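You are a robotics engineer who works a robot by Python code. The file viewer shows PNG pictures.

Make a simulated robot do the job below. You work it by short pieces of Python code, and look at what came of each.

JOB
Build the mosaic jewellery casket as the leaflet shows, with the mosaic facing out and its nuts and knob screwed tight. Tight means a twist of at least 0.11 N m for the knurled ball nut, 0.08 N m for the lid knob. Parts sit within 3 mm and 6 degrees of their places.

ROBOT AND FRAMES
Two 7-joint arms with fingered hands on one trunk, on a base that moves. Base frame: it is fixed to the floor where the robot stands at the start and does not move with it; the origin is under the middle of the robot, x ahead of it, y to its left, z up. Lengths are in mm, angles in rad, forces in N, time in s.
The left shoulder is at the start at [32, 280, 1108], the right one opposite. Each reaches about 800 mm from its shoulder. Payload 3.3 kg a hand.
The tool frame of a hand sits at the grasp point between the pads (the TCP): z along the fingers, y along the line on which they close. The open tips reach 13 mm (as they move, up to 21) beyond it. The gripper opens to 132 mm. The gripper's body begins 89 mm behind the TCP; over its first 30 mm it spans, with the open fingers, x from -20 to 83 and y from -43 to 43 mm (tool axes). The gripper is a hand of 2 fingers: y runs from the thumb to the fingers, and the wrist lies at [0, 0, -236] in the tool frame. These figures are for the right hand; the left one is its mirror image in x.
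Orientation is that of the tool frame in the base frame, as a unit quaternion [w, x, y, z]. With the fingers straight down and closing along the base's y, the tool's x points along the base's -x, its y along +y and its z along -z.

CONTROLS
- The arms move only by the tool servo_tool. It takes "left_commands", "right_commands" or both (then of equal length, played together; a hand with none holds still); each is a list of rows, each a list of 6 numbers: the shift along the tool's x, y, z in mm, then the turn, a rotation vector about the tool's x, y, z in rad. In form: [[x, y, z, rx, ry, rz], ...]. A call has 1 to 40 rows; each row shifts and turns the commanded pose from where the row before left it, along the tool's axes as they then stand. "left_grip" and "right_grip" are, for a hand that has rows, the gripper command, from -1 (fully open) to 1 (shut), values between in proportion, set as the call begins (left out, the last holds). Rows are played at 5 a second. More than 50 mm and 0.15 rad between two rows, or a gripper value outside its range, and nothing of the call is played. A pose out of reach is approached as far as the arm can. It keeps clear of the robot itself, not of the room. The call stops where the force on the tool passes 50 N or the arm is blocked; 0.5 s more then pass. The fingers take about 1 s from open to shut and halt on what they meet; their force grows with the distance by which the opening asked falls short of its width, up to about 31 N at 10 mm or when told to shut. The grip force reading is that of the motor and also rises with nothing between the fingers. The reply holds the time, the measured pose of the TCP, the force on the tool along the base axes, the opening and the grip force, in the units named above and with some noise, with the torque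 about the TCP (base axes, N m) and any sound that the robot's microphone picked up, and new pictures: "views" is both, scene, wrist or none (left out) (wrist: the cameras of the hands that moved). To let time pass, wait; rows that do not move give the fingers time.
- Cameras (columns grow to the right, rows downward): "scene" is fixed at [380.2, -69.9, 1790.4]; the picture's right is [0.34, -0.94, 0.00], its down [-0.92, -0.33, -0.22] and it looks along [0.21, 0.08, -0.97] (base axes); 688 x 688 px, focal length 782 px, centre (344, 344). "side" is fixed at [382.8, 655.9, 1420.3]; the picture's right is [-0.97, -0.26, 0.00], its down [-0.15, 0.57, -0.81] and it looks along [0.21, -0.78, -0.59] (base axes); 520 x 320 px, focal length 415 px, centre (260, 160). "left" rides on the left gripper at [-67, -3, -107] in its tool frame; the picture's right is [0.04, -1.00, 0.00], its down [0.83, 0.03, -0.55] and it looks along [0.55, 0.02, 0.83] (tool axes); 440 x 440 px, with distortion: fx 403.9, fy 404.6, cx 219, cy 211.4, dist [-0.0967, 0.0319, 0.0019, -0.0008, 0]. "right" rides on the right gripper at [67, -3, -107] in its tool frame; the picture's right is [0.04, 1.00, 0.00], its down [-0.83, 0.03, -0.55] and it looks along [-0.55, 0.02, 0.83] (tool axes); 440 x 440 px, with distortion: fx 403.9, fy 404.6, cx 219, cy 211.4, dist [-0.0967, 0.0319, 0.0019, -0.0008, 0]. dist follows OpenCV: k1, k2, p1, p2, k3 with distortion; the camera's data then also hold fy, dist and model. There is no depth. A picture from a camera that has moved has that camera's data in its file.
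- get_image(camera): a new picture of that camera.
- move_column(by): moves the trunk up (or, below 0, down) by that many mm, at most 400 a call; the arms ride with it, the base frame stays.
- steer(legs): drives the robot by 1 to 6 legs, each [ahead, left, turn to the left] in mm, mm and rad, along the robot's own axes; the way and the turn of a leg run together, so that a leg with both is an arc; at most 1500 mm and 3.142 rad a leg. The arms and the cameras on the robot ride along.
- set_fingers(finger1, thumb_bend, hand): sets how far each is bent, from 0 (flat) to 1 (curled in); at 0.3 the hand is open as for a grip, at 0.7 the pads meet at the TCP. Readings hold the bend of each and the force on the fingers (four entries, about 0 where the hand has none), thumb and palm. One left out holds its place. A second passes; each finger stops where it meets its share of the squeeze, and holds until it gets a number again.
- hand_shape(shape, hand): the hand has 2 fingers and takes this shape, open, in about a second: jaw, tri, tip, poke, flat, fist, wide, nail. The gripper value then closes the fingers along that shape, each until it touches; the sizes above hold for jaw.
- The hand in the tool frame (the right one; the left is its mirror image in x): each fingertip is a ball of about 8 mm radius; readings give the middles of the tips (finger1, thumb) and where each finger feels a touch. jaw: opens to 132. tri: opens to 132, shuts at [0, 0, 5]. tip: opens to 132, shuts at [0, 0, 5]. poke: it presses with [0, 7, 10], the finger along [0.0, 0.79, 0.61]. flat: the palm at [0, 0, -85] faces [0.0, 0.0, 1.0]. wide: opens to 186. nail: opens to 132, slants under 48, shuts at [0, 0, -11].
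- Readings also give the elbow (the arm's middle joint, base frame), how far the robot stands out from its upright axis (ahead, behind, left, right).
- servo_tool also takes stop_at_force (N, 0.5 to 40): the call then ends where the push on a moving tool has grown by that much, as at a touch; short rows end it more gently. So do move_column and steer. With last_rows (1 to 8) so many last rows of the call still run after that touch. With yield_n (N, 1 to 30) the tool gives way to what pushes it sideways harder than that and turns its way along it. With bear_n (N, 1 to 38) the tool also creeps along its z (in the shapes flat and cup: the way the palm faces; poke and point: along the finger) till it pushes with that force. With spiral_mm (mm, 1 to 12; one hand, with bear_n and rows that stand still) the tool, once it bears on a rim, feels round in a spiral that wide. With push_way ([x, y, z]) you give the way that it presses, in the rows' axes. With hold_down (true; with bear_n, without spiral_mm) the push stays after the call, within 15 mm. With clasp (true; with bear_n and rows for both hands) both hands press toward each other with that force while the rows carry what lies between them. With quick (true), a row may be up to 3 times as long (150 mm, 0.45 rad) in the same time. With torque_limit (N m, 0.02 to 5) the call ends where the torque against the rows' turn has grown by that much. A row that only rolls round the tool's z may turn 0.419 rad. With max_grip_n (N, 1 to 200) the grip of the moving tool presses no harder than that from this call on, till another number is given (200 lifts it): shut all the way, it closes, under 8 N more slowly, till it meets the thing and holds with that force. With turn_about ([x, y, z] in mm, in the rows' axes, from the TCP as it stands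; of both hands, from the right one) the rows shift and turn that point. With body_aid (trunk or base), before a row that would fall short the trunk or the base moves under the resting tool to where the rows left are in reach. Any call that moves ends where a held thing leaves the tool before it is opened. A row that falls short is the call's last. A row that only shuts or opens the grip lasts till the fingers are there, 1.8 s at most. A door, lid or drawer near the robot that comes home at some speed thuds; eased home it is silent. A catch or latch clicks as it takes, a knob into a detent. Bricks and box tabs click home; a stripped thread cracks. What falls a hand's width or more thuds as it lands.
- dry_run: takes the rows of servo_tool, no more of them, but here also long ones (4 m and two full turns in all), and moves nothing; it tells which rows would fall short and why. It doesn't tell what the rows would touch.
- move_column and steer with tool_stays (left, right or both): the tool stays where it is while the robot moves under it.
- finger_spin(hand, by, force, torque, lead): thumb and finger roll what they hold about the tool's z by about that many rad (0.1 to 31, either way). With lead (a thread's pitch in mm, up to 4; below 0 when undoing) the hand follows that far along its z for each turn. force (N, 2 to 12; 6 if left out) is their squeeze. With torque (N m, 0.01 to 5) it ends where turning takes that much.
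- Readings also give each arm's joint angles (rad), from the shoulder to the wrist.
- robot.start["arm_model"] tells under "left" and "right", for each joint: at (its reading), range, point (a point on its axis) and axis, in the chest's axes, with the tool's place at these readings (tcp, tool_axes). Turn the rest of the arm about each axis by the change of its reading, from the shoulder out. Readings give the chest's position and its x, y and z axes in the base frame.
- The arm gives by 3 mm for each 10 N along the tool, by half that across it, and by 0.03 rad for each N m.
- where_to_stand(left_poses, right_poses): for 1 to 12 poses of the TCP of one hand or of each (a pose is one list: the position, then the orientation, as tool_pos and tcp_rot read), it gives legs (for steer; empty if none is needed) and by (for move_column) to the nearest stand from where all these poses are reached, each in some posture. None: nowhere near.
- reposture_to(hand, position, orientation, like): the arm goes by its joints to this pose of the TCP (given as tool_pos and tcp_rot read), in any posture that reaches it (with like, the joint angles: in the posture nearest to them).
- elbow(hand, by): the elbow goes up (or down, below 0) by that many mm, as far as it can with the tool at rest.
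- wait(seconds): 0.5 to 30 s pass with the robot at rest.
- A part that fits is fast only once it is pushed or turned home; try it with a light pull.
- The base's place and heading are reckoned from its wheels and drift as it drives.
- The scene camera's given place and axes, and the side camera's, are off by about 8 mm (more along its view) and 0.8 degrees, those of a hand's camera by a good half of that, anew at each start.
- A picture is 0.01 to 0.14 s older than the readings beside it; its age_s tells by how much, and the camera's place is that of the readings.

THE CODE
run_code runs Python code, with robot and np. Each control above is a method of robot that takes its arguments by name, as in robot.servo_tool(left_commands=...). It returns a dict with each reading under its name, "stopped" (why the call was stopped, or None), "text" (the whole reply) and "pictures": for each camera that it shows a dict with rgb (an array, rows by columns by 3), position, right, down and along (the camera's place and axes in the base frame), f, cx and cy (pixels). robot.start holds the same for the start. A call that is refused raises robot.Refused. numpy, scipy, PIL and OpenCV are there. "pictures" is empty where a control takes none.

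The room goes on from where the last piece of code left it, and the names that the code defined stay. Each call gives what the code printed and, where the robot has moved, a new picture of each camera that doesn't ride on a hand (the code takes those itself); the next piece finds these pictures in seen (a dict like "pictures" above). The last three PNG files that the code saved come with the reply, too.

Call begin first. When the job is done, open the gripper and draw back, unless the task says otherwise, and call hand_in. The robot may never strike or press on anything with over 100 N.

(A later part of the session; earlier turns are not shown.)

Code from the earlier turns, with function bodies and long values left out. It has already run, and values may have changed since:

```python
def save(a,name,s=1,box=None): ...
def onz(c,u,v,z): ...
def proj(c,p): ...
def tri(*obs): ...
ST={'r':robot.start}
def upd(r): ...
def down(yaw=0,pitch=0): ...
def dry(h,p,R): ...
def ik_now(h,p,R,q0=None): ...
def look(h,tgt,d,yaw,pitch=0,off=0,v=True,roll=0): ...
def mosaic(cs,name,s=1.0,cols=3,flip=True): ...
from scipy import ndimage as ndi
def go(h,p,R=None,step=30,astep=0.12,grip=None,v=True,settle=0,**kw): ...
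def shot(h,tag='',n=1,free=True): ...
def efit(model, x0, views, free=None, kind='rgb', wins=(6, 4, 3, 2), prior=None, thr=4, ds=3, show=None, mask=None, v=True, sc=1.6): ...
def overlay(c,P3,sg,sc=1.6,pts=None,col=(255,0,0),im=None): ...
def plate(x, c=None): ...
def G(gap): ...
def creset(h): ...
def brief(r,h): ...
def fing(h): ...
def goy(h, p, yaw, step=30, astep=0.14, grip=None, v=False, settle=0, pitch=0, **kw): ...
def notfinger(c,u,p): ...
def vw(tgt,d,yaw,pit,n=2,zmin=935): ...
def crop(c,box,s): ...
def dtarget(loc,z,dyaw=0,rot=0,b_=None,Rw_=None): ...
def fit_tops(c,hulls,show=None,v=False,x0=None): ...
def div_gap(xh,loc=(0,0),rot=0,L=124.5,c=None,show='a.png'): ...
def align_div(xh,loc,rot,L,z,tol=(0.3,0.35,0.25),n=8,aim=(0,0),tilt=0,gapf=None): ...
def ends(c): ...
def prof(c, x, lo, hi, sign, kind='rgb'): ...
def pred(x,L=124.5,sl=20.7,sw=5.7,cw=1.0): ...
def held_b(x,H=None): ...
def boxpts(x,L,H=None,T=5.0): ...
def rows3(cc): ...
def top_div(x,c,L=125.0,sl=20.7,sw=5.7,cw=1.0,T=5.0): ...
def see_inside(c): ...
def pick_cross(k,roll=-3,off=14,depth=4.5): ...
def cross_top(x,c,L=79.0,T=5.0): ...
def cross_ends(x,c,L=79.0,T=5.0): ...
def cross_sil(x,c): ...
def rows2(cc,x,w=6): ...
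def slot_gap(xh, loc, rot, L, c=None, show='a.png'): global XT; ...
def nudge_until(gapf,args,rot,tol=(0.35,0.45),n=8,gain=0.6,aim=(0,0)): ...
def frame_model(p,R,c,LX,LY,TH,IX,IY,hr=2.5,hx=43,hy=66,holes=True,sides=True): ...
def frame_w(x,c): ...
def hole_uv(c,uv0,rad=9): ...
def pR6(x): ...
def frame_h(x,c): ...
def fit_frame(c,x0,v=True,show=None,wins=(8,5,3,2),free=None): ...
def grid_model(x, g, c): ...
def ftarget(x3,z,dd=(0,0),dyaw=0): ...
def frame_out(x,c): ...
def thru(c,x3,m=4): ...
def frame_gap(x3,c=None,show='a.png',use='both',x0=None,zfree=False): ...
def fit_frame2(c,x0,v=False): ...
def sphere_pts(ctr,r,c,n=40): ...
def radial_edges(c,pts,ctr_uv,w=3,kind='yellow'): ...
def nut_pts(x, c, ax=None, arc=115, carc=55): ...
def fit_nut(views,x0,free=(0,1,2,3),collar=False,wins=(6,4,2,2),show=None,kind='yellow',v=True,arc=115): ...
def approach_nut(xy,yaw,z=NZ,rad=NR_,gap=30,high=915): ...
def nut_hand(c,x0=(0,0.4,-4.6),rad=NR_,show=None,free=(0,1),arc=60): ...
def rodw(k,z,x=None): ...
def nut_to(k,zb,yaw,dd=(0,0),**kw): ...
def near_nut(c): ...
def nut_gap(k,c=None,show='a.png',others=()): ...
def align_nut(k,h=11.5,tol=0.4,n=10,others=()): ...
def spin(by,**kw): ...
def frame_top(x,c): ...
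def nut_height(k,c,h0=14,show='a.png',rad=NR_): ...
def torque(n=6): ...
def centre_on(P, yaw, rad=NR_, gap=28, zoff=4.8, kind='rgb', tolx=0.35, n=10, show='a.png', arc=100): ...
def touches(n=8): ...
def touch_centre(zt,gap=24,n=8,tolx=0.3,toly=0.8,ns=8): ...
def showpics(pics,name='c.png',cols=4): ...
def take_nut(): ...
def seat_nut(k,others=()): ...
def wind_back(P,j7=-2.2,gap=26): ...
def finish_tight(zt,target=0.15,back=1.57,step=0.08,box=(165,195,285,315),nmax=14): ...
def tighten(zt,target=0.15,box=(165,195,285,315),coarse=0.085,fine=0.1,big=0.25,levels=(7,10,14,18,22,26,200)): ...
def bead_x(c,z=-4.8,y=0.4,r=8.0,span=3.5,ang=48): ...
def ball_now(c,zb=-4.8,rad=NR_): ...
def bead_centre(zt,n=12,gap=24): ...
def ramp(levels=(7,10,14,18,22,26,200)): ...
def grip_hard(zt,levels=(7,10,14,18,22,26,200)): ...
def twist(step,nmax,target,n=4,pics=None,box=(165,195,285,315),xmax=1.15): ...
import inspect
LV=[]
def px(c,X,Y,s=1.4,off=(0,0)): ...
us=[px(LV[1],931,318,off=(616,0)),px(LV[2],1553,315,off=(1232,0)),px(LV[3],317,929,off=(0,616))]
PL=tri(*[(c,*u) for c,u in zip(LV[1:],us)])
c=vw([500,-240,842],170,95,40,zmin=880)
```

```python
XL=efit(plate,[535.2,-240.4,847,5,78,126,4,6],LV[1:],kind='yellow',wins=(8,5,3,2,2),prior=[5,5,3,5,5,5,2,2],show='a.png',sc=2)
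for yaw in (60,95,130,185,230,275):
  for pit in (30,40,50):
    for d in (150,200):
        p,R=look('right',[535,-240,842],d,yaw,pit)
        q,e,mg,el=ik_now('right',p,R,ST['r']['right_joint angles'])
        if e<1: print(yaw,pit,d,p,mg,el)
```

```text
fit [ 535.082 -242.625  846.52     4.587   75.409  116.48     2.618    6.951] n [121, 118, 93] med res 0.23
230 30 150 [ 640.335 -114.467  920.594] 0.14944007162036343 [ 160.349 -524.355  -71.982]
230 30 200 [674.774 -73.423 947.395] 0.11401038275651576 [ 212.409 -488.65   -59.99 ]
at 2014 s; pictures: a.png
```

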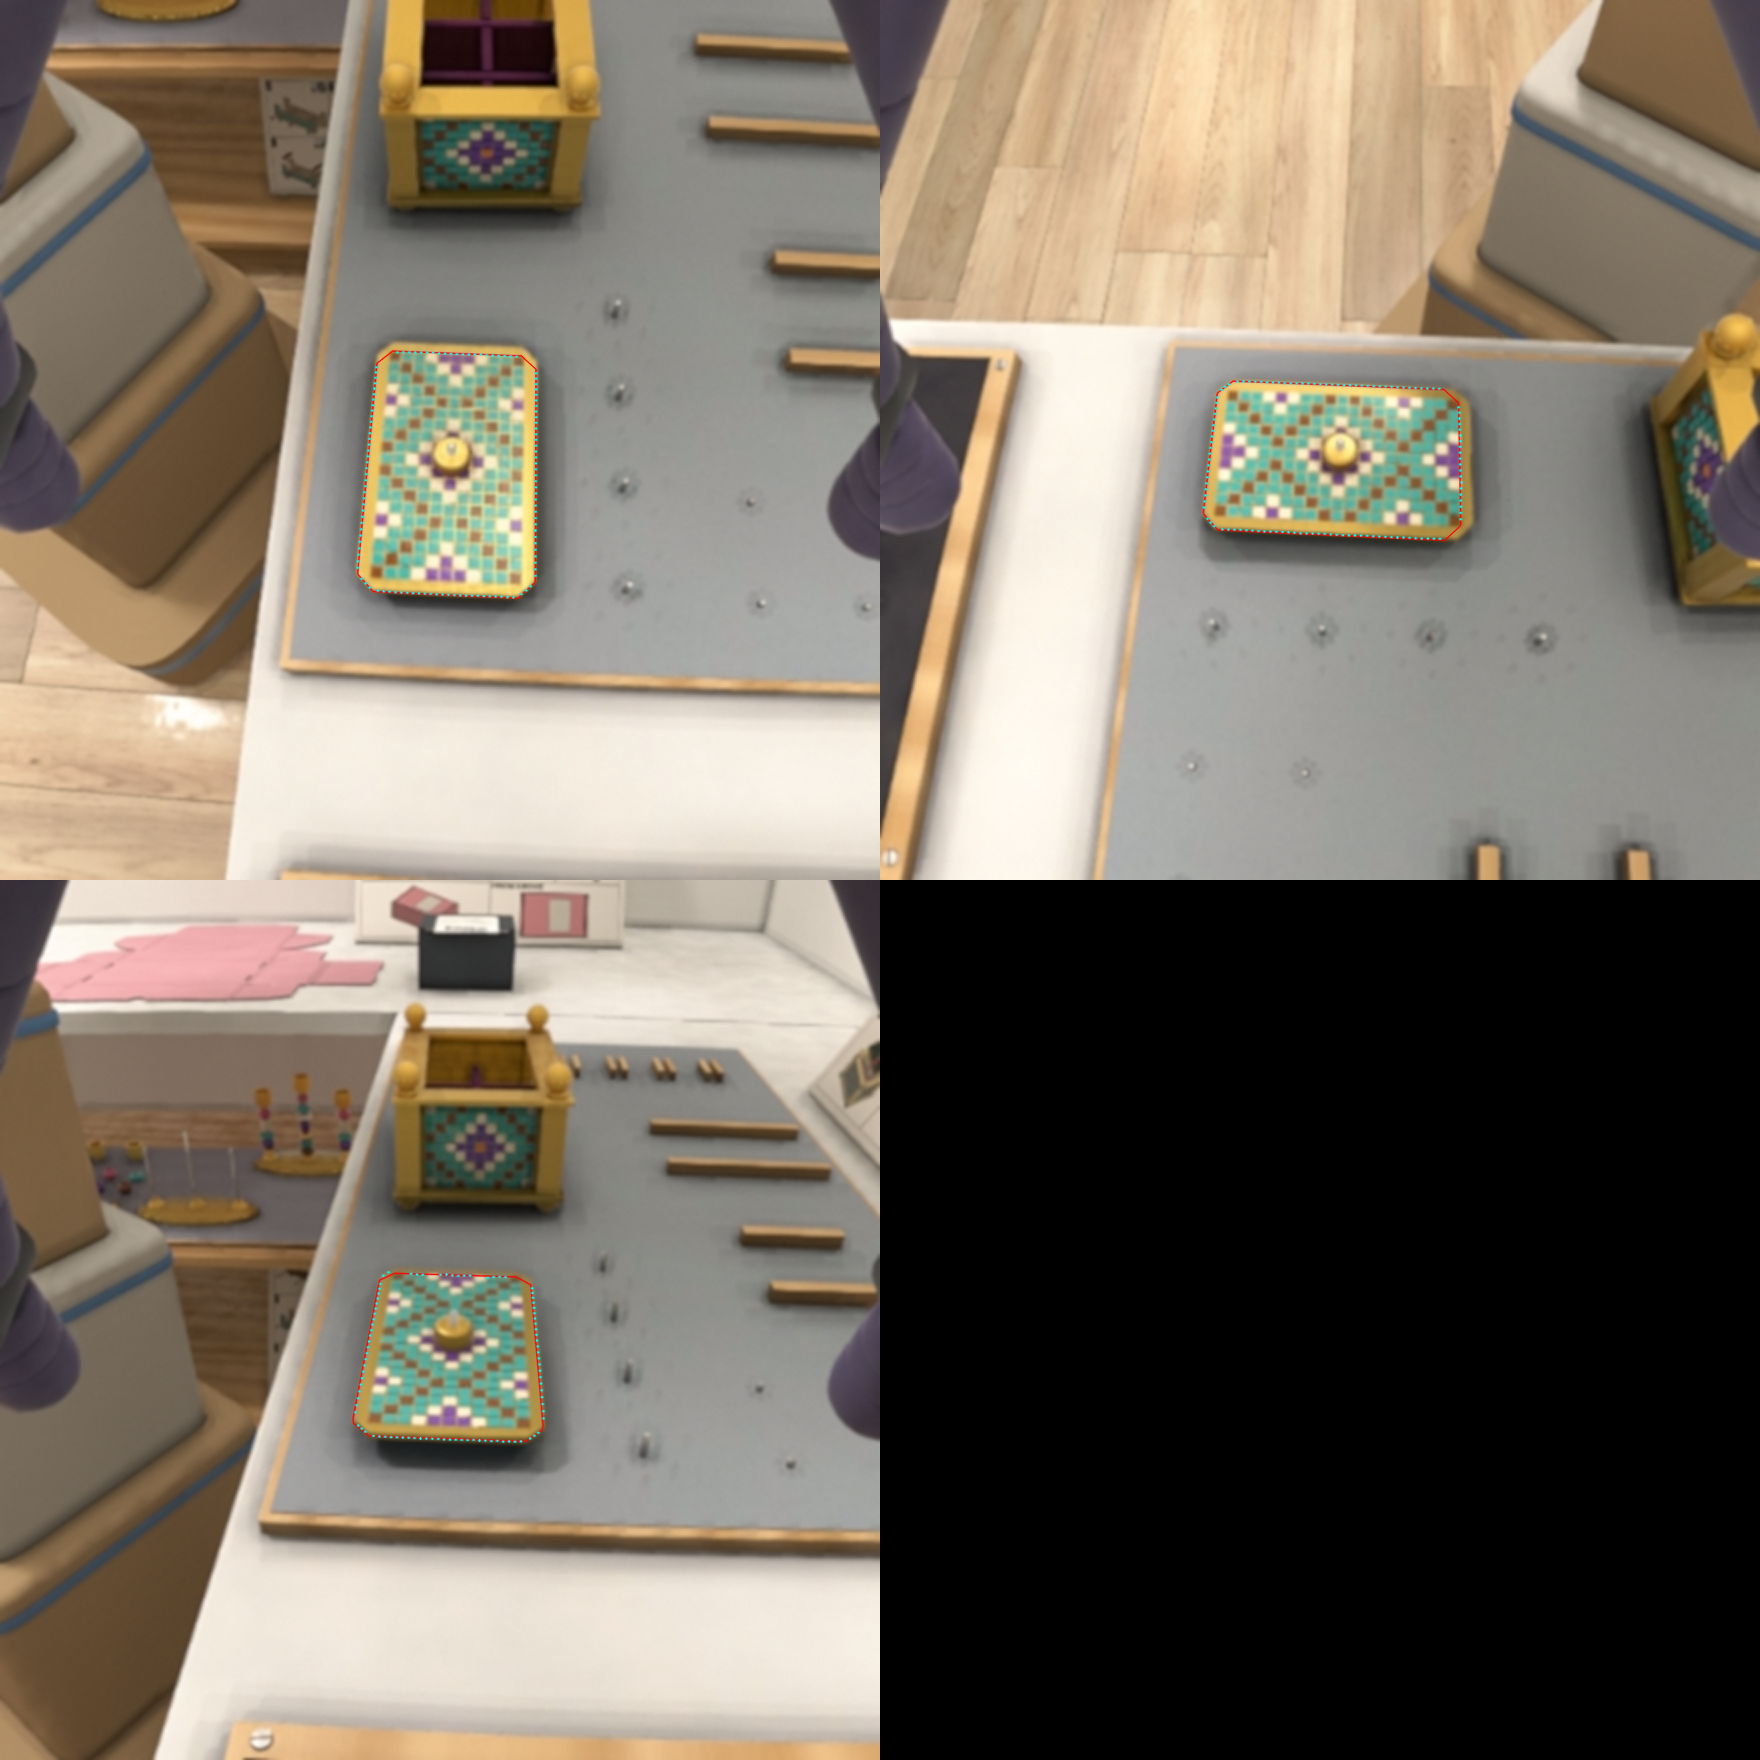

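```python
XL=efit(plate,[535.1,-240.3,846.5,4.6,75.6,121.8,2.8,6],LV[1:],kind='rgb',wins=(2,2,1.5),prior=[5,5,3,5,5,5,2,2])
for tgt,d,yaw,pit in [([535,-280,845],90,95,24),([535,-240,850],60,95,15)]:
    p,R=look('right',tgt,d,yaw,pit);print(p,dry('right',p,R)[:200])
```

```text
fit [ 534.88  -240.079  846.416    4.537   75.554  121.679    0.848    7.021] n [129, 127, 93] med res 0.22
[ 543.208 -373.82   901.587] every row is in reach
right fingertips at the last pose, as now bent (base frame): [[475.0, -378.0, 896.0], [612.0, -366.0, 897.0]]
[ 539.992 -297.059  896.769] every row is in reach
right fingertips at the last pose, as now bent (base frame): [[472.0, -302.0, 891.0], [609.0, -289.0, 892.0]]
at 2014 s; pictures: scene, side
```

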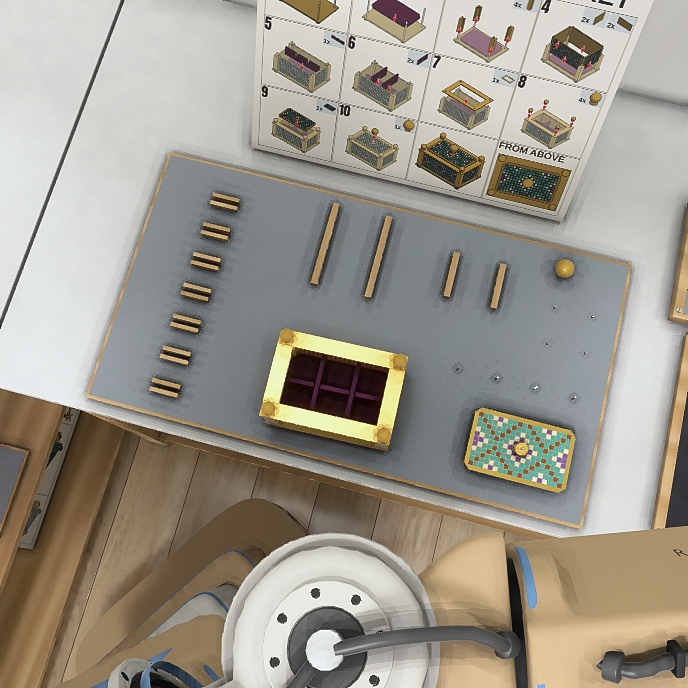

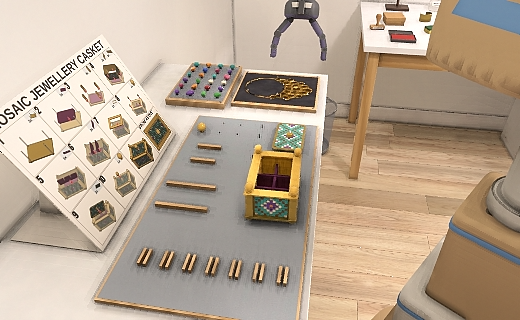

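```python
for tgt,d,yaw,pit in [([535,-280,845],90,95,24),([535,-240,850],60,95,15)]:
    c=vw(tgt,d,yaw,pit,n=4,zmin=890)
    if c is not None:LV.append(c)
save(crop(LV[-2],(60,60,380,380),4),'a.png');save(crop(LV[-1],(0,0,440,440),3),'b.png')
```

```text
at 2016 s; pictures: scene, side, a.png, b.png
```

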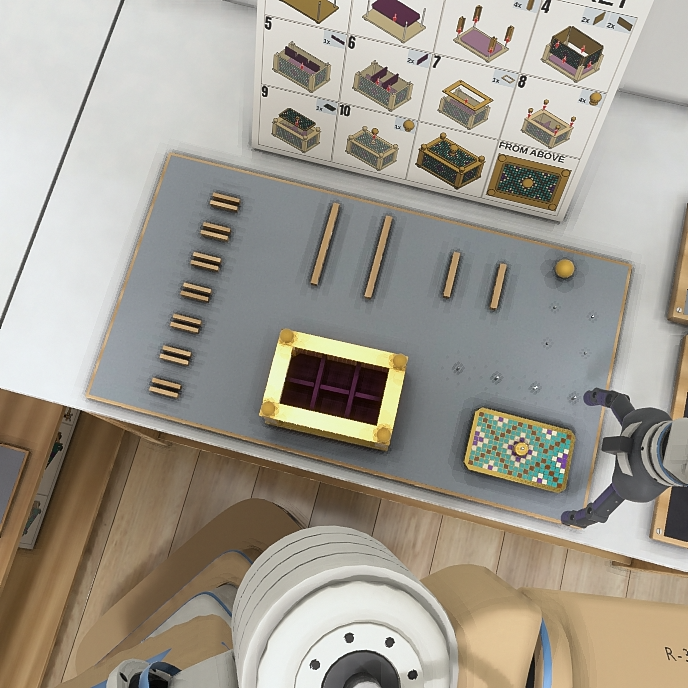

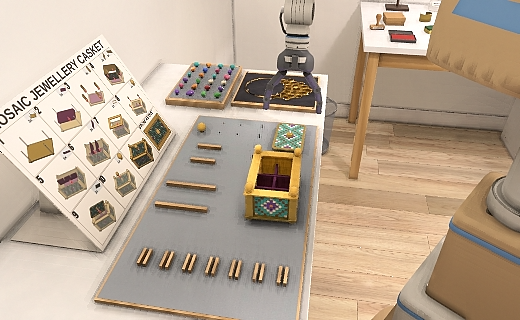

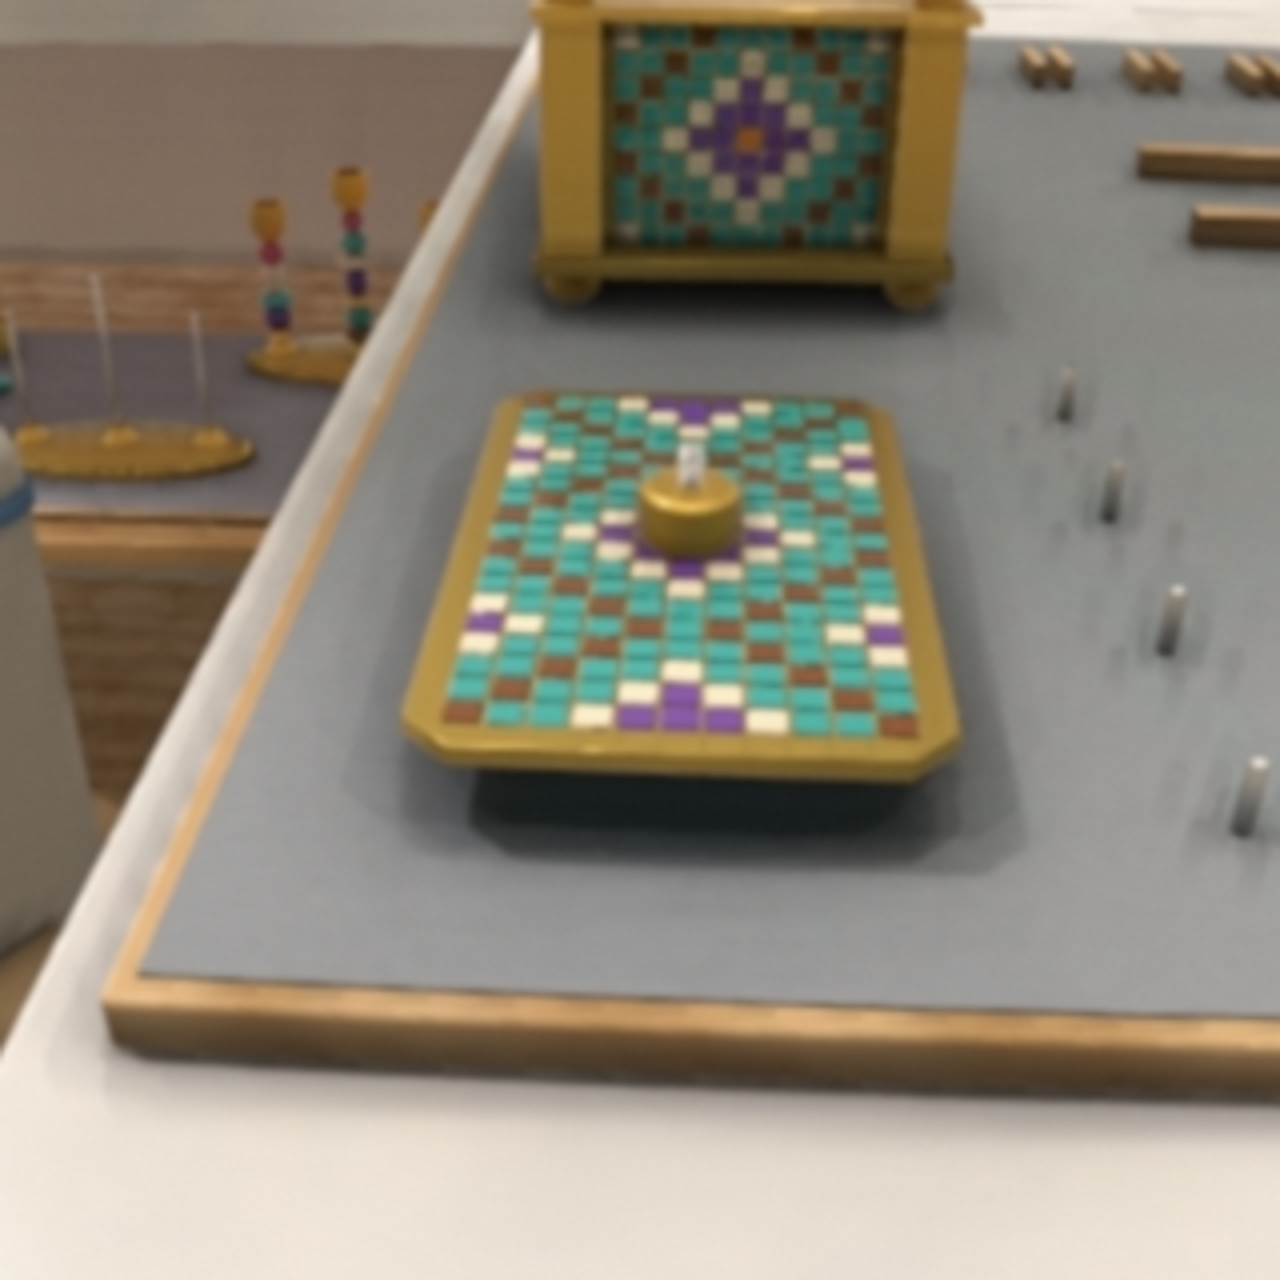

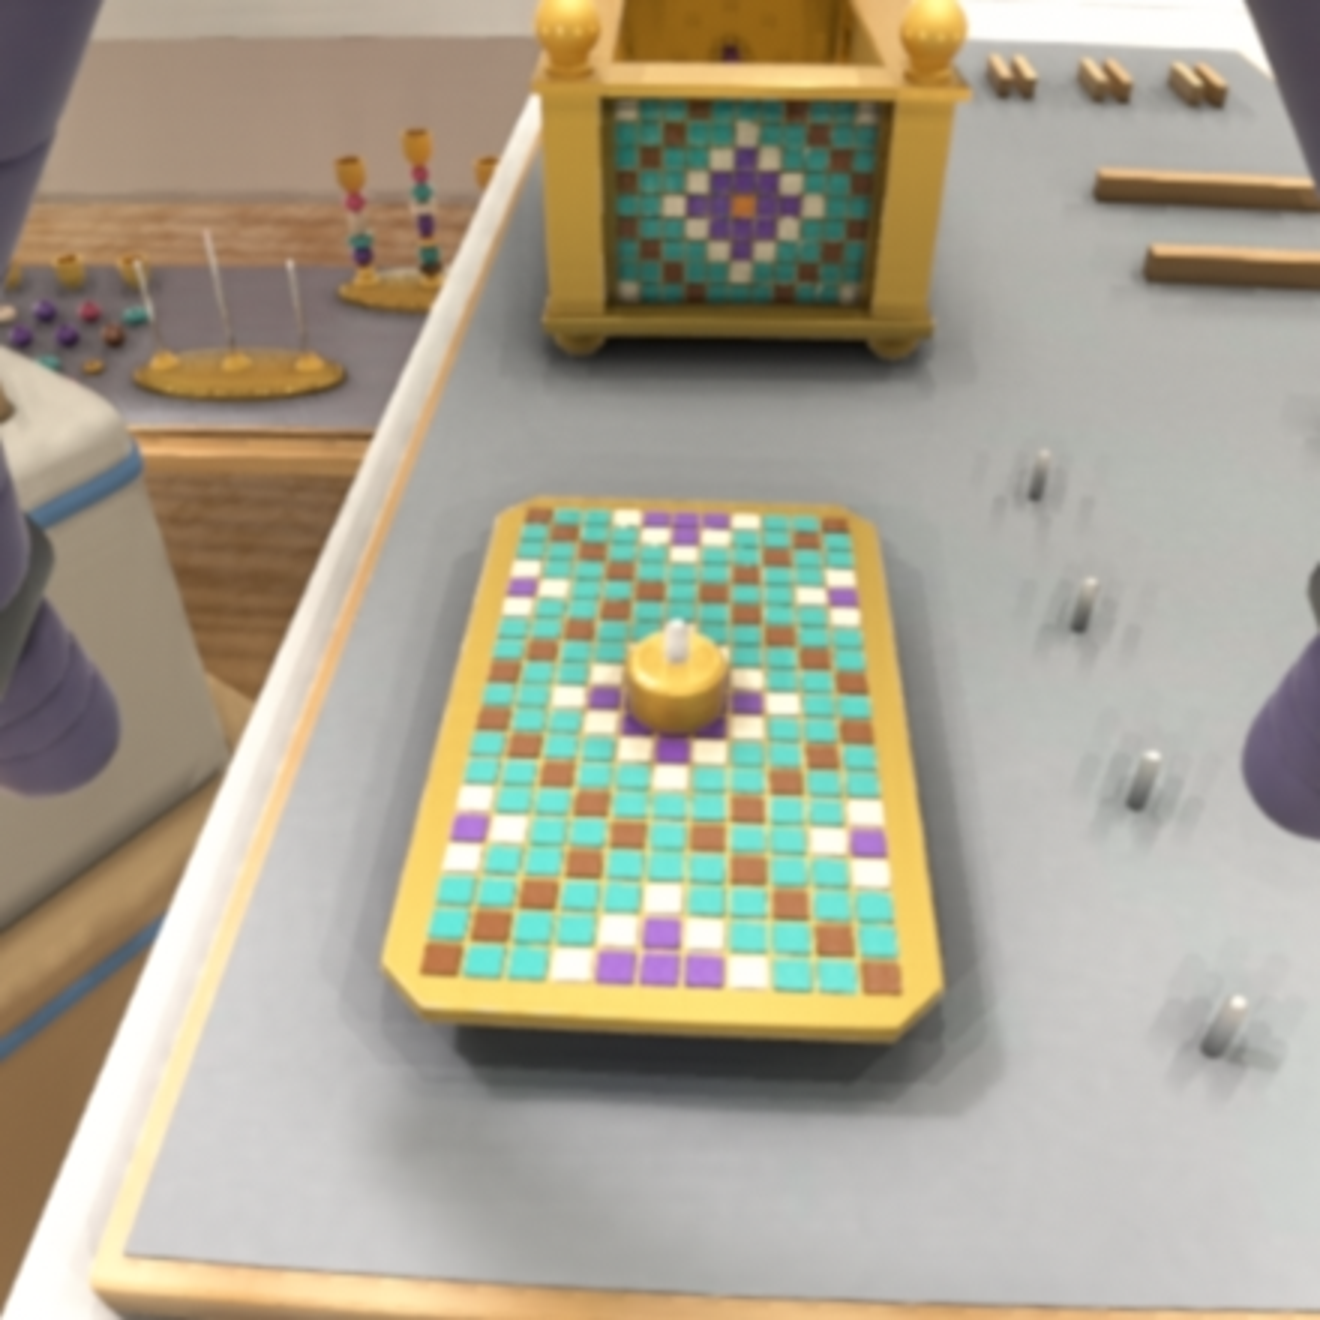

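```python
XL=efit(plate,[535.0,-240.1,846.5,4.55,75.6,121.8,2.8,6],LV[1:],kind='rgb',wins=(2.5,2,1.5),prior=[5,5,3,5,5,5,0.6,2])
for c in LV[-2:]: print(efit(plate,XL,[c],kind='rgb',free=[0,1,2,3],wins=(2.5,2,1.5),v=False))
def cyl(x,c=None,n=28):
    a=np.linspace(0,2*np.pi,n,endpoint=False);o=np.c_[np.cos(a),np.sin(a)]
    return np.vstack([np.c_[x[0]+o[:,0]*x[3],x[1]+o[:,1]*x[3],np.ones(n)*z] for z in (x[2],x[4])])
def circ(c,im,cx,cy,z,r,sc,col=(255,0,0)):
    a=np.linspace(0,2*np.pi,24,endpoint=False);P=np.c_[cx+r*np.cos(a),cy+r*np.sin(a),a*0+z]
    return overlay(c,P,[(i,(i+1)%24) for i in range(24)],sc=sc,im=im,col=col)
ims=[]
for c in LV[-2:]:
    x=efit(plate,XL,[c],kind='rgb',free=[0,1,3],wins=(2.5,2,1.5),v=False);sc=8
    im=circ(c,None,x[0],x[1],x[2]+0.5,8,sc);im=circ(c,im,x[0],x[1],x[2]+10,8,sc,(0,0,255));im=circ(c,im,x[0],x[1],x[2]+17,2,sc,(0,0,255))
    u=(439-proj(c,np.r_[x[:2],x[2]+8]))*sc;u=u.astype(int);ims.append(im[u[1]-300:u[1]+300,u[0]-300:u[0]+300])
save(np.hstack(ims),'a.png')
```

```text
fit [ 534.546 -239.927  847.034    4.424   75.184  120.895    2.901    6.926] n [129, 127, 76, 114, 197] med res 0.28
[ 534.809 -241.62   848.008    4.405   75.184  120.895    2.901    6.926]
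[ 534.398 -239.751  846.883    4.428   75.184  120.895    2.901    6.926]
at 2016 s; pictures: a.png
```

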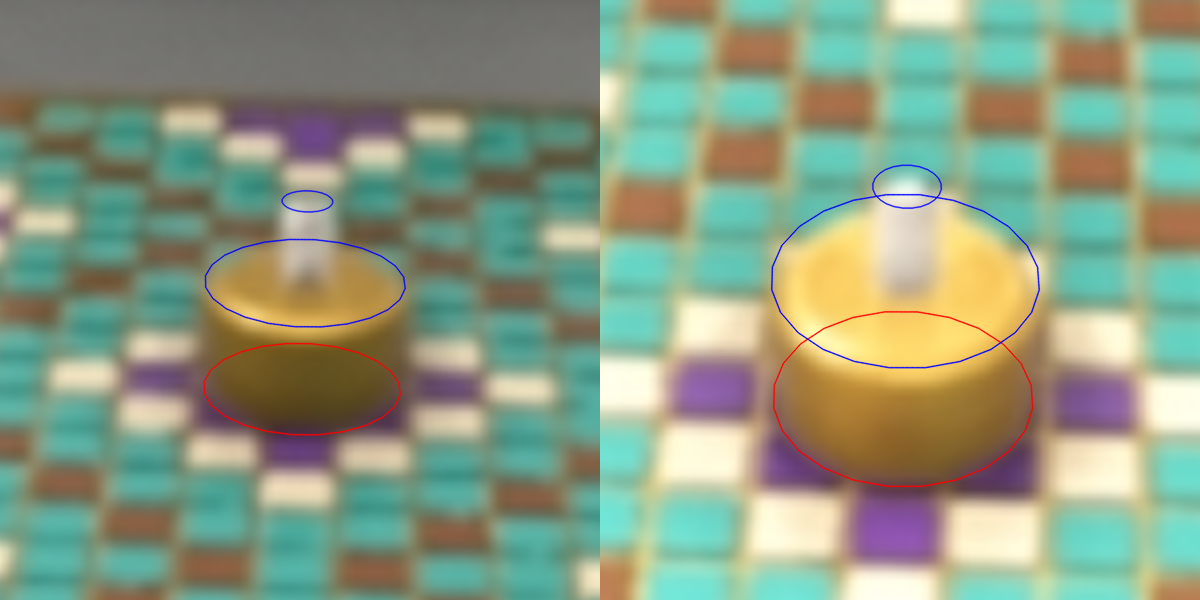

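```python
XL=np.array([534.6,-239.9,847.0,4.45,75.3,121.2,2.9,6.6])
goy('right',[534.6,-239.9,905],94.5,grip=G(30),settle=2,v=True)
go('right',[534.6,-239.9,880],step=8,settle=2)
c=shot('right',n=2);x=efit(plate,XL,[c],kind='rgb',free=[0,1,2,3],wins=(3,2,1.5),mask=notfinger,show='a.png',sc=2.4);fing('right');print(c['tcp'],ST['r']['right_joint angles'])
```

```text
t2018 r cmd[ 534.8 -239.3  905.2] meas[ 536.1 -236.2  905.9] yaw94.6 tilt0.2 F[0.1, -0.32, 0.03] M[0.01, 0.01, -0.01] gap66.7 gf0.1 
t2019 r cmd[ 534.9 -239.7  880. ] meas[ 536.6 -238.6  880.1] yaw94.6 tilt0.2 F[0.25, -0.66, 0.1] M[0.02, -0.03, -0.02] gap29.6 gf0.1 
fit [ 534.424 -240.488  846.914    4.608   75.3    121.2      2.9      6.6  ] n [174] med res 0.14
   tips [[0.5, 23.0, 5.4], [-0.7, -22.7, 4.4]] touch None ff [0.1, 0.0, 0.1, 0.1, 0.1, 0.0]
[ 536.012 -238.947  880.101] [1.888, 2.403, -2.513, 1.857, -0.915, -0.417, -1.168]
at 2019 s; pictures: scene, side, a.png
```

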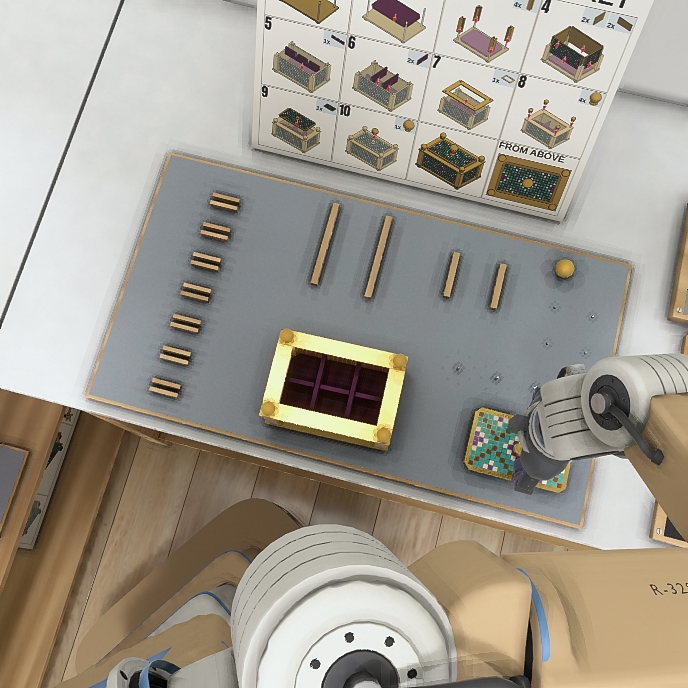

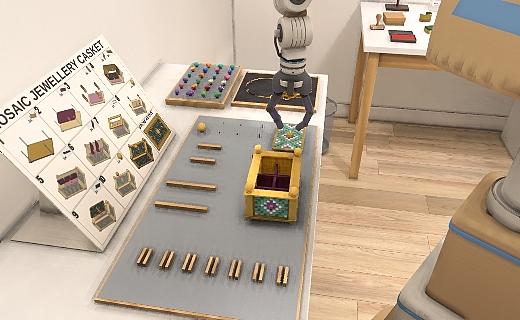

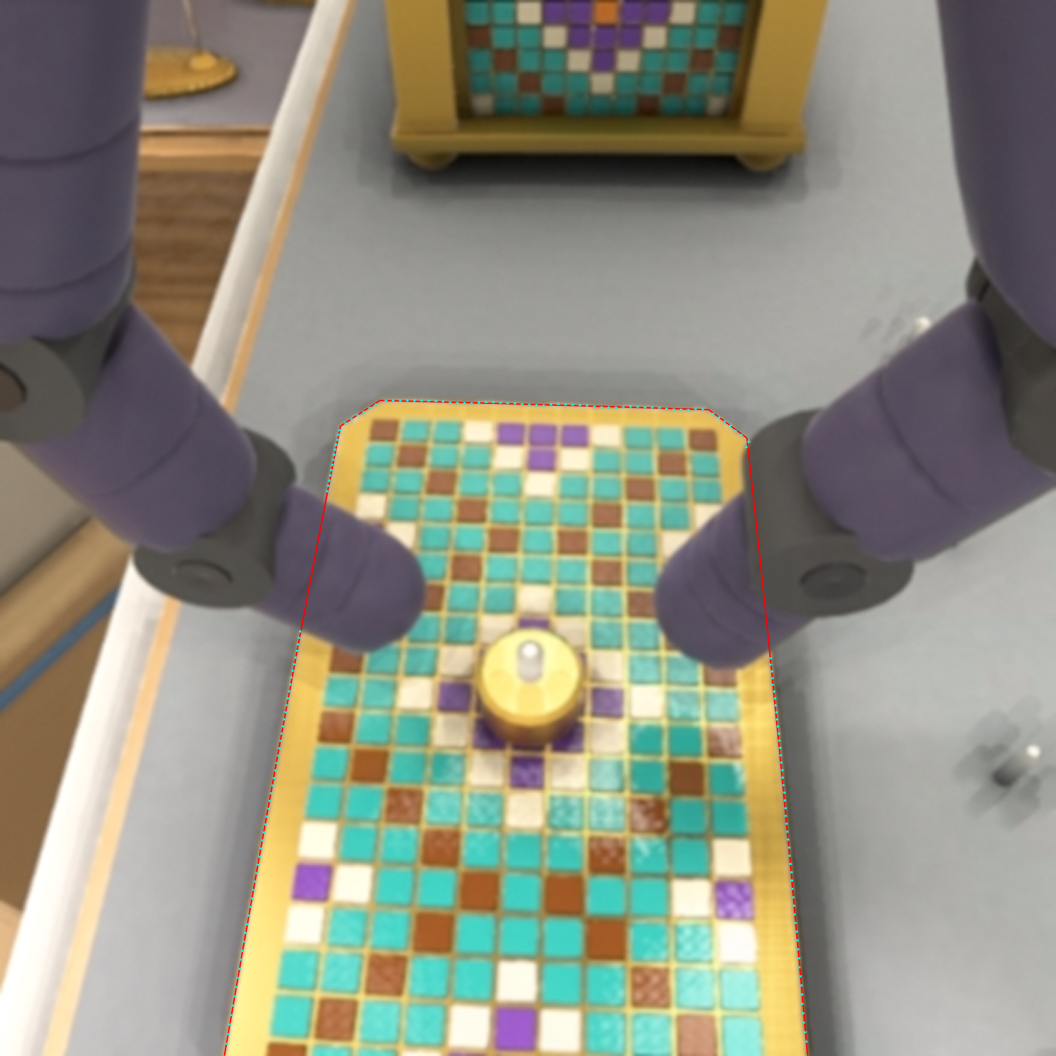

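```python
def samp(c,P):
    u=proj(c,P);f=c['rgb'].astype(np.float32);return np.stack([ndi.map_coordinates(f[...,k],[u[:,1],u[:,0]],order=1,mode='nearest') for k in range(3)],1),u
def rect(c,x6,res=0.25,lx=42,ly=66,z=0.3):
    p,R=pR6(x6);gx,gy=np.meshgrid(np.arange(-lx,lx+1e-6,res),np.arange(-ly,ly+1e-6,res));P=np.c_[gx.ravel(),gy.ravel(),np.ones(gx.size)*z]@R.T+p
    return samp(c,P)[0].reshape(*gx.shape,3)
ims=[]
for cc in (LV[1],LV[2],LV[-1],c):
    xx=efit(plate,XL,[cc],kind='rgb',free=[0,1,2,3],wins=(3,2,1.5),mask=notfinger,v=False);print(xx[:4])
    ims.append(rect(cc,[*xx[:3],0,0,xx[3]]).clip(0,255).astype(np.uint8))
save(np.hstack(ims),'a.png',1.4)
print(dry('right',[525.5,-11.3,950],down(96.7)))
```

```text
[ 534.702 -239.856  846.199    4.374]
[ 534.392 -240.     846.458    4.655]
[ 534.363 -239.426  846.596    4.428]
[ 534.424 -240.488  846.914    4.608]
right hand would fall short: row 3, 4, 5 (row 3: joint 3, 5 at its end (1 is at the shoulder); short by 23.0 mm and 0.0 rad; another posture of the arm reaches the last pose; with body_aid the robot looks for a place from which the rows are in reach)
right fingertips at the last pose, as now bent (base frame): [[501.0, -15.0, 945.0], [547.0, -10.0, 945.0]]
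at 2019 s; pictures: scene, side, a.png
```

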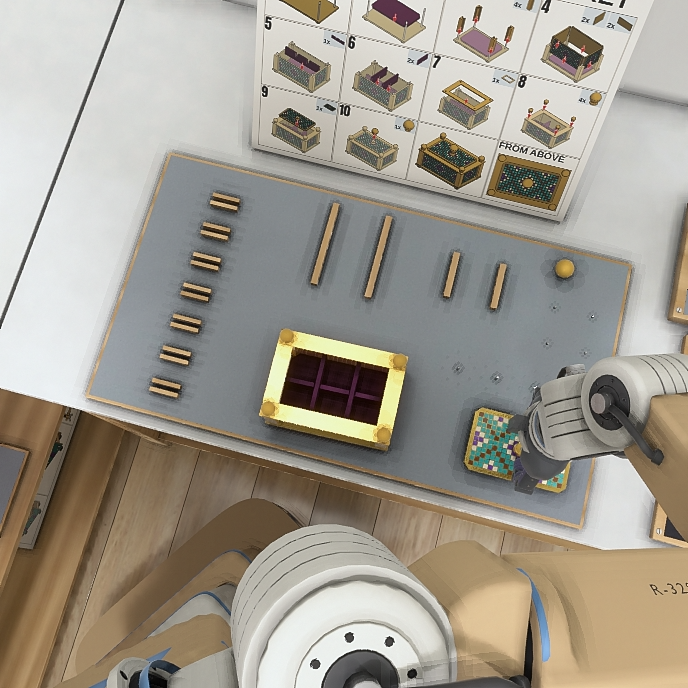

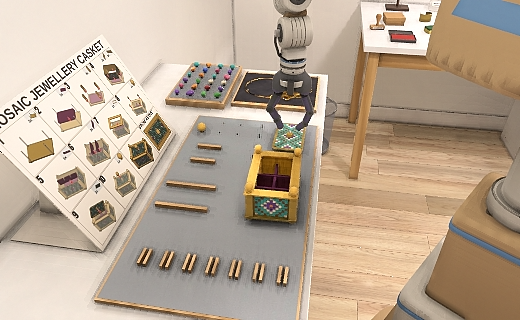

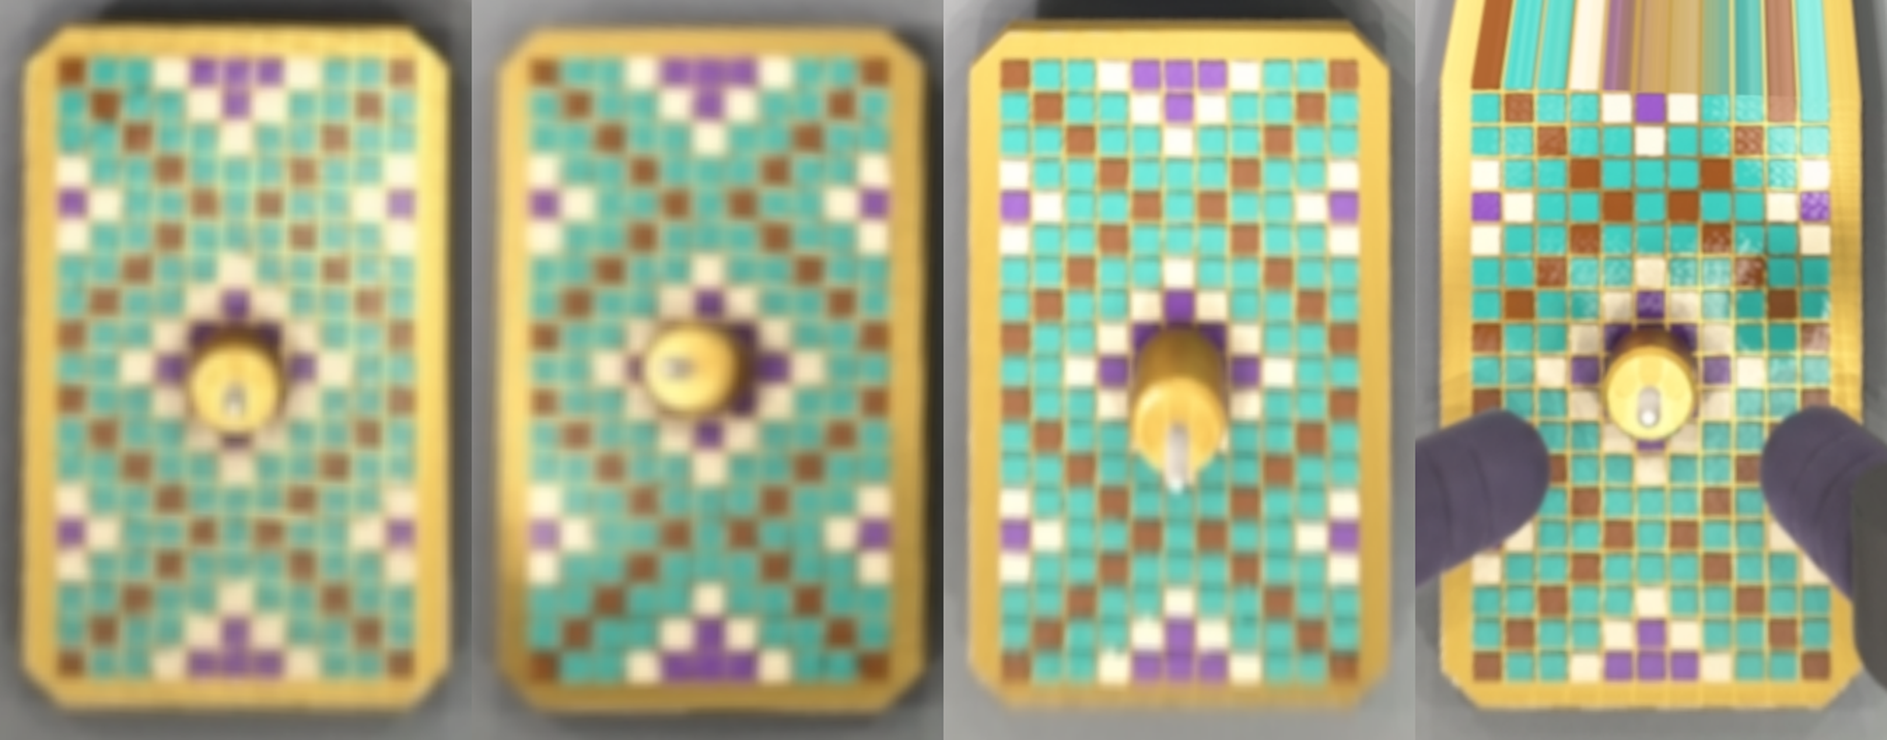

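```python
for seed in ([-0.007, 1.674, -0.925, 2.447, -0.784, -0.576, 0.38],[-0.339, 2.208, -1.845, 2.176, 0.431, -0.023, -0.737],[0.967, 1.52, -1.998, 2.281, -0.688, -0.618, -0.2],ST['r']['right_joint angles']):
    q=seed
    for P in ([534.6,-240,960],[534.6,-240,860],[534.6,-240,960],[530,-120,960],[525.5,-11.3,960],[525.5,-11.3,917]):
        q,e,mg,el=ik_now('right',np.array(P,float),down(95),q);print(P,np.round(q,2),'e %.1f mg %.2f'%(e,mg),el)
    print()
print([j['range'] for j in robot.start['arm_model']['right']['joints']] if 'joints' in robot.start['arm_model']['right'] else robot.start['arm_model']['right'])
```

```text
[534.6, -240, 960] [-0.21  1.92 -1.57  2.15  0.21 -0.23 -0.64] e 0.0 mg 0.36 [  30.987 -563.865   71.762]
[534.6, -240, 860] [-0.24  1.57 -1.45  1.83  0.12 -0.26 -0.63] e 0.0 mg 0.68 [  13.188 -571.766  -26.396]
[534.6, -240, 960] [-0.24  1.92 -1.55  2.15  0.23 -0.23 -0.64] e 0.0 mg 0.36 [  33.715 -563.853   71.179]
[530, -120, 960] [-0.06  1.81 -1.06  2.3  -0.48 -0.43 -0.26] e 0.0 mg 0.21 [  32.486 -569.275   44.409]
[525.5, -11.3, 960] [ 0.63  1.39 -1.17  2.24 -1.23 -0.44  0.15] e 0.0 mg 0.24 [  71.455 -562.027  -56.297]
[525.5, -11.3, 917] [ 0.61  1.33 -1.31  2.1  -1.06 -0.51  0.01] e 0.0 mg 0.41 [  77.688 -556.523  -74.054]

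[534.6, -240, 960] [-0.25  1.92 -1.55  2.15  0.23 -0.23 -0.64] e 0.0 mg 0.36 [  34.293 -563.848   71.051]
[534.6, -240, 860] [-0.25  1.57 -1.44  1.83  0.12 -0.26 -0.63] e 0.0 mg 0.68 [  13.195 -571.766  -26.396]
[534.6, -240, 960] [-0.24  1.92 -1.55  2.15  0.23 -0.23 -0.64] e 0.0 mg 0.36 [  33.837 -563.852   71.152]
[530, -120, 960] [-0.06  1.81 -1.06  2.3  -0.48 -0.43 -0.26] e 0.0 mg 0.21 [  32.524 -569.27    44.426]
[525.5, -11.3, 960] [ 0.63  1.39 -1.17  2.24 -1.23 -0.44  0.15] e 0.0 mg 0.23 [  71.452 -562.027  -56.301]
[525.5, -11.3, 917] [ 0.61  1.33 -1.31  2.1  -1.06 -0.51  0.01] e 0.0 mg 0.41 [  77.686 -556.523  -74.056]

[534.6, -240, 960] [ 0.16  1.93 -1.79  2.15  0.05 -0.22 -0.68] e 0.0 mg 0.36 [  -2.789 -562.547   75.974]
[534.6, -240, 860] [-0.17  1.57 -1.52  1.83  0.12 -0.26 -0.63] e 0.0 mg 0.68 [  13.112 -571.766  -26.387]
[534.6, -240, 960] [-0.23  1.92 -1.56  2.15  0.22 -0.23 -0.64] e 0.0 mg 0.36 [  32.385 -563.861   71.468]
[530, -120, 960] [-0.06  1.81 -1.07  2.3  -0.48 -0.43 -0.26] e 0.0 mg 0.21 [  32.071 -569.327   44.218]
[525.5, -11.3, 960] [ 0.63  1.39 -1.17  2.24 -1.23 -0.44  0.15] e 0.0 mg 0.24 [  71.488 -562.031  -56.243]
[525.5, -11.3, 917] [ 0.61  1.33 -1.31  2.1  -1.06 -0.51  0.01] e 0.0 mg 0.41 [  77.709 -556.525  -74.031]

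[534.6, -240, 960] [ 0.96  2.09 -2.17  2.14 -0.42 -0.24 -0.8 ] e 0.0 mg 0.37 [ -94.562 -545.      58.878]
[534.6, -240, 860] [-0.07  1.57 -1.62  1.83  0.12 -0.26 -0.63] e 0.0 mg 0.68 [  13.011 -571.765  -26.376]
[534.6, -240, 960] [-0.2   1.92 -1.58  2.15  0.21 -0.23 -0.64] e 0.0 mg 0.36 [  30.266 -563.865   71.909]
[530, -120, 960] [-0.05  1.81 -1.08  2.3  -0.48 -0.43 -0.26] e 0.0 mg 0.21 [  31.397 -569.411   43.906]
[525.5, -11.3, 960] [ 0.63  1.39 -1.18  2.24 -1.23 -0.44  0.15] e 0.0 mg 0.24 [  71.543 -562.038  -56.155]
[525.5, -11.3, 917] [ 0.61  1.33 -1.31  2.1  -1.06 -0.51  0.01] e 0.0 mg 0.41 [  77.743 -556.528  -73.992]

{'at': [2.70543, -0.16685, -2.37696, 1.12574, -1.45421, 1.34321, 0.87214], 'range': [[-1.15192, 2.96706], [-0.40143, 2.56563], [-2.56563, 2.56563], [0.03491, 2.51327], [-1.46608, 1.46608], [-2.00713, 2.00713], [-3.00197, 3.00197]], 'point': [[16.0, -214.5, 0.7], [16.0, -280.5, 0.7], [52.1, -266.1, 78.9], [153.5, -212.9, 249.9], [300.4, -80.9, 281.4], [354.1, -125.2, 268.8], [357.6, -125.3, 213.9]], 'axis': [[0.0, -1.0, -0.0003], [0.9079, 0.0001, -0.4192], [0.4134, 0.1658, 0.8953], [-0.6787, 0.7116, 0.1816], [0.1118, -0.1443, 0.9832], [0.642, 0.7657, 0.0394], [0.0623, -0.0009, -0.9981]], 'slides': [False, False, False, False, False, False, False], 'tcp': [368.9, -125.4, 32.9], 'tool_axes': [[-0.9981, 0.0, -0.0623], [0.0001, 1.0, -0.0009], [0.0623, -0.0009, -0.9981]], 'A': array([[ 0.   , -1.   , -0.   ],
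       [ 0.908,  0.   , -0.419],
       [ 0.413,  0.166,  0.895],
       [-0.679,  0.712,  0.182],
       [ 0.112, -0.144,  0.983],
       [ 0.642,  0.766,  0.039],
       [ 0.062, -0.001, -0.998]]), 'P': array([[  16. , -214.5,    0.7],
       [  16. , -280.5,    0.7],
       [  52.1, -266.1,   78.9],
       [ 153.5, -212.9,  249.9],
       [ 300.4,  -80.9,  281.4],
       [ 354.1, -125.2,  268.8],
       [ 357.6, -125.3,  213.9]]), 'q0': array([ 2.705, -0.167, -2.377,  1.126, -1.454,  1.343,  0.872]), 'K': [array([[ 0.,  0., -1.],
       [-0.,  0., -0.],
       [ 1.,  0.,  0.]]), array([[ 0.   ,  0.419,  0.   ],
       [-0.419,  0.   , -0.908],
       [-0.   ,  0.908,  0.   ]]), array([[ 0.   , -0.895,  0.166],
       [ 0.895,  0.   , -0.413],
       [-0.166,  0.413,  0.   ]]), array([[ 0.   , -0.182,  0.712],
       [ 0.182,  0.   ,  0.679],
       [-0.712, -0.679,  0.   ]]), array([[ 0.   , -0.983, -0.144],
       [ 0.983,  0.   , -0.112],
       [ 0.144,  0.112,  0.   ]]), array([[ 0.   , -0.039,  0.766],
       [ 0.039,  0.   , -0.642],
       [-0.766,  0.642,  0.   ]]), array([[ 0.   ,  0.998, -0.001],
       [-0.998,  0.   , -0.062],
       [ 0.001,  0.062,  0.   ]])], 'K2': [array([[-1.,  0.,  0.],
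       [ 0., -0.,  0.],
       [ 0.,  0., -1.]]), array([[-0.176,  0.   , -0.381],
       [ 0.   , -1.   , -0.   ],
       [-0.381, -0.   , -0.824]]), array([[-0.829,  0.069,  0.37 ],
       [ 0.069, -0.973,  0.148],
       [ 0.37 ,  0.148, -0.198]]), array([[-0.539, -0.483, -0.123],
       [-0.483, -0.494,  0.129],
       [-0.123,  0.129, -0.967]]), array([[-0.988, -0.016,  0.11 ],
       [-0.016, -0.979, -0.142],
       [ 0.11 , -0.142, -0.033]]), array([[-0.588,  0.492,  0.025],
       [ 0.492, -0.414,  0.03 ],
       [ 0.025,  0.03 , -0.998]]), array([[-0.996, -0.   , -0.062],
       [-0.   , -1.   ,  0.001],
       [-0.062,  0.001, -0.004]])]}
at 2019 s; pictures: none, as the robot has not moved
```

```python
go('right',[534.6,-240,965],step=15,v=False)
r=upd(robot.reposture_to(hand='right',position=[534.6,-240,965],orientation=list(ST['r']['right_tcp_rot']),like=[-0.21,1.92,-1.57,2.15,0.21,-0.23,-0.64]));creset('right')
print(brief(r,'right'),r['right_joint angles'],r['stopped'])
print(dry('right',[525.5,-11.3,950],down(96.7)))
im=ims[1].astype(float);PT=5.9
cols={'t':(95,190,165),'b':(150,100,60),'p':(135,80,160),'w':(235,220,190)}
pat={}
for j in range(10):
    row=''
    for i in range(6):
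        v=np.mean([im[int((66+sj*j*PT)*4),int((42+si*i*PT)*4)] for si in(1,-1) for sj in(1,-1)],0)
        k=min(cols,key=lambda k:np.linalg.norm(v-cols[k]));pat[i,j]=k;row+=k
    print(row)
```

```text
t2024 r cmd[ 534.3 -240.3  963.8] meas[ 534.  -240.1  964. ] yaw94.4 tilt0.2 F[-0.3, -0.2, 0.0] M[-0.03, -0.01, 0.05] gap29.6 gf0.1  [-0.168, 1.939, -1.618, 2.166, 0.222, -0.227, -0.653] None
every row is in reach
right fingertips at the last pose, as now bent (base frame): [[502.0, -14.0, 946.0], [548.0, -8.0, 946.0]]
wbpwtt
wbwttb
pwttbt
wttbtt
ttbttw
tbttwp
ttbttw
wttbtt
pwttbt
ppwttb
at 2024 s; pictures: scene, side
```

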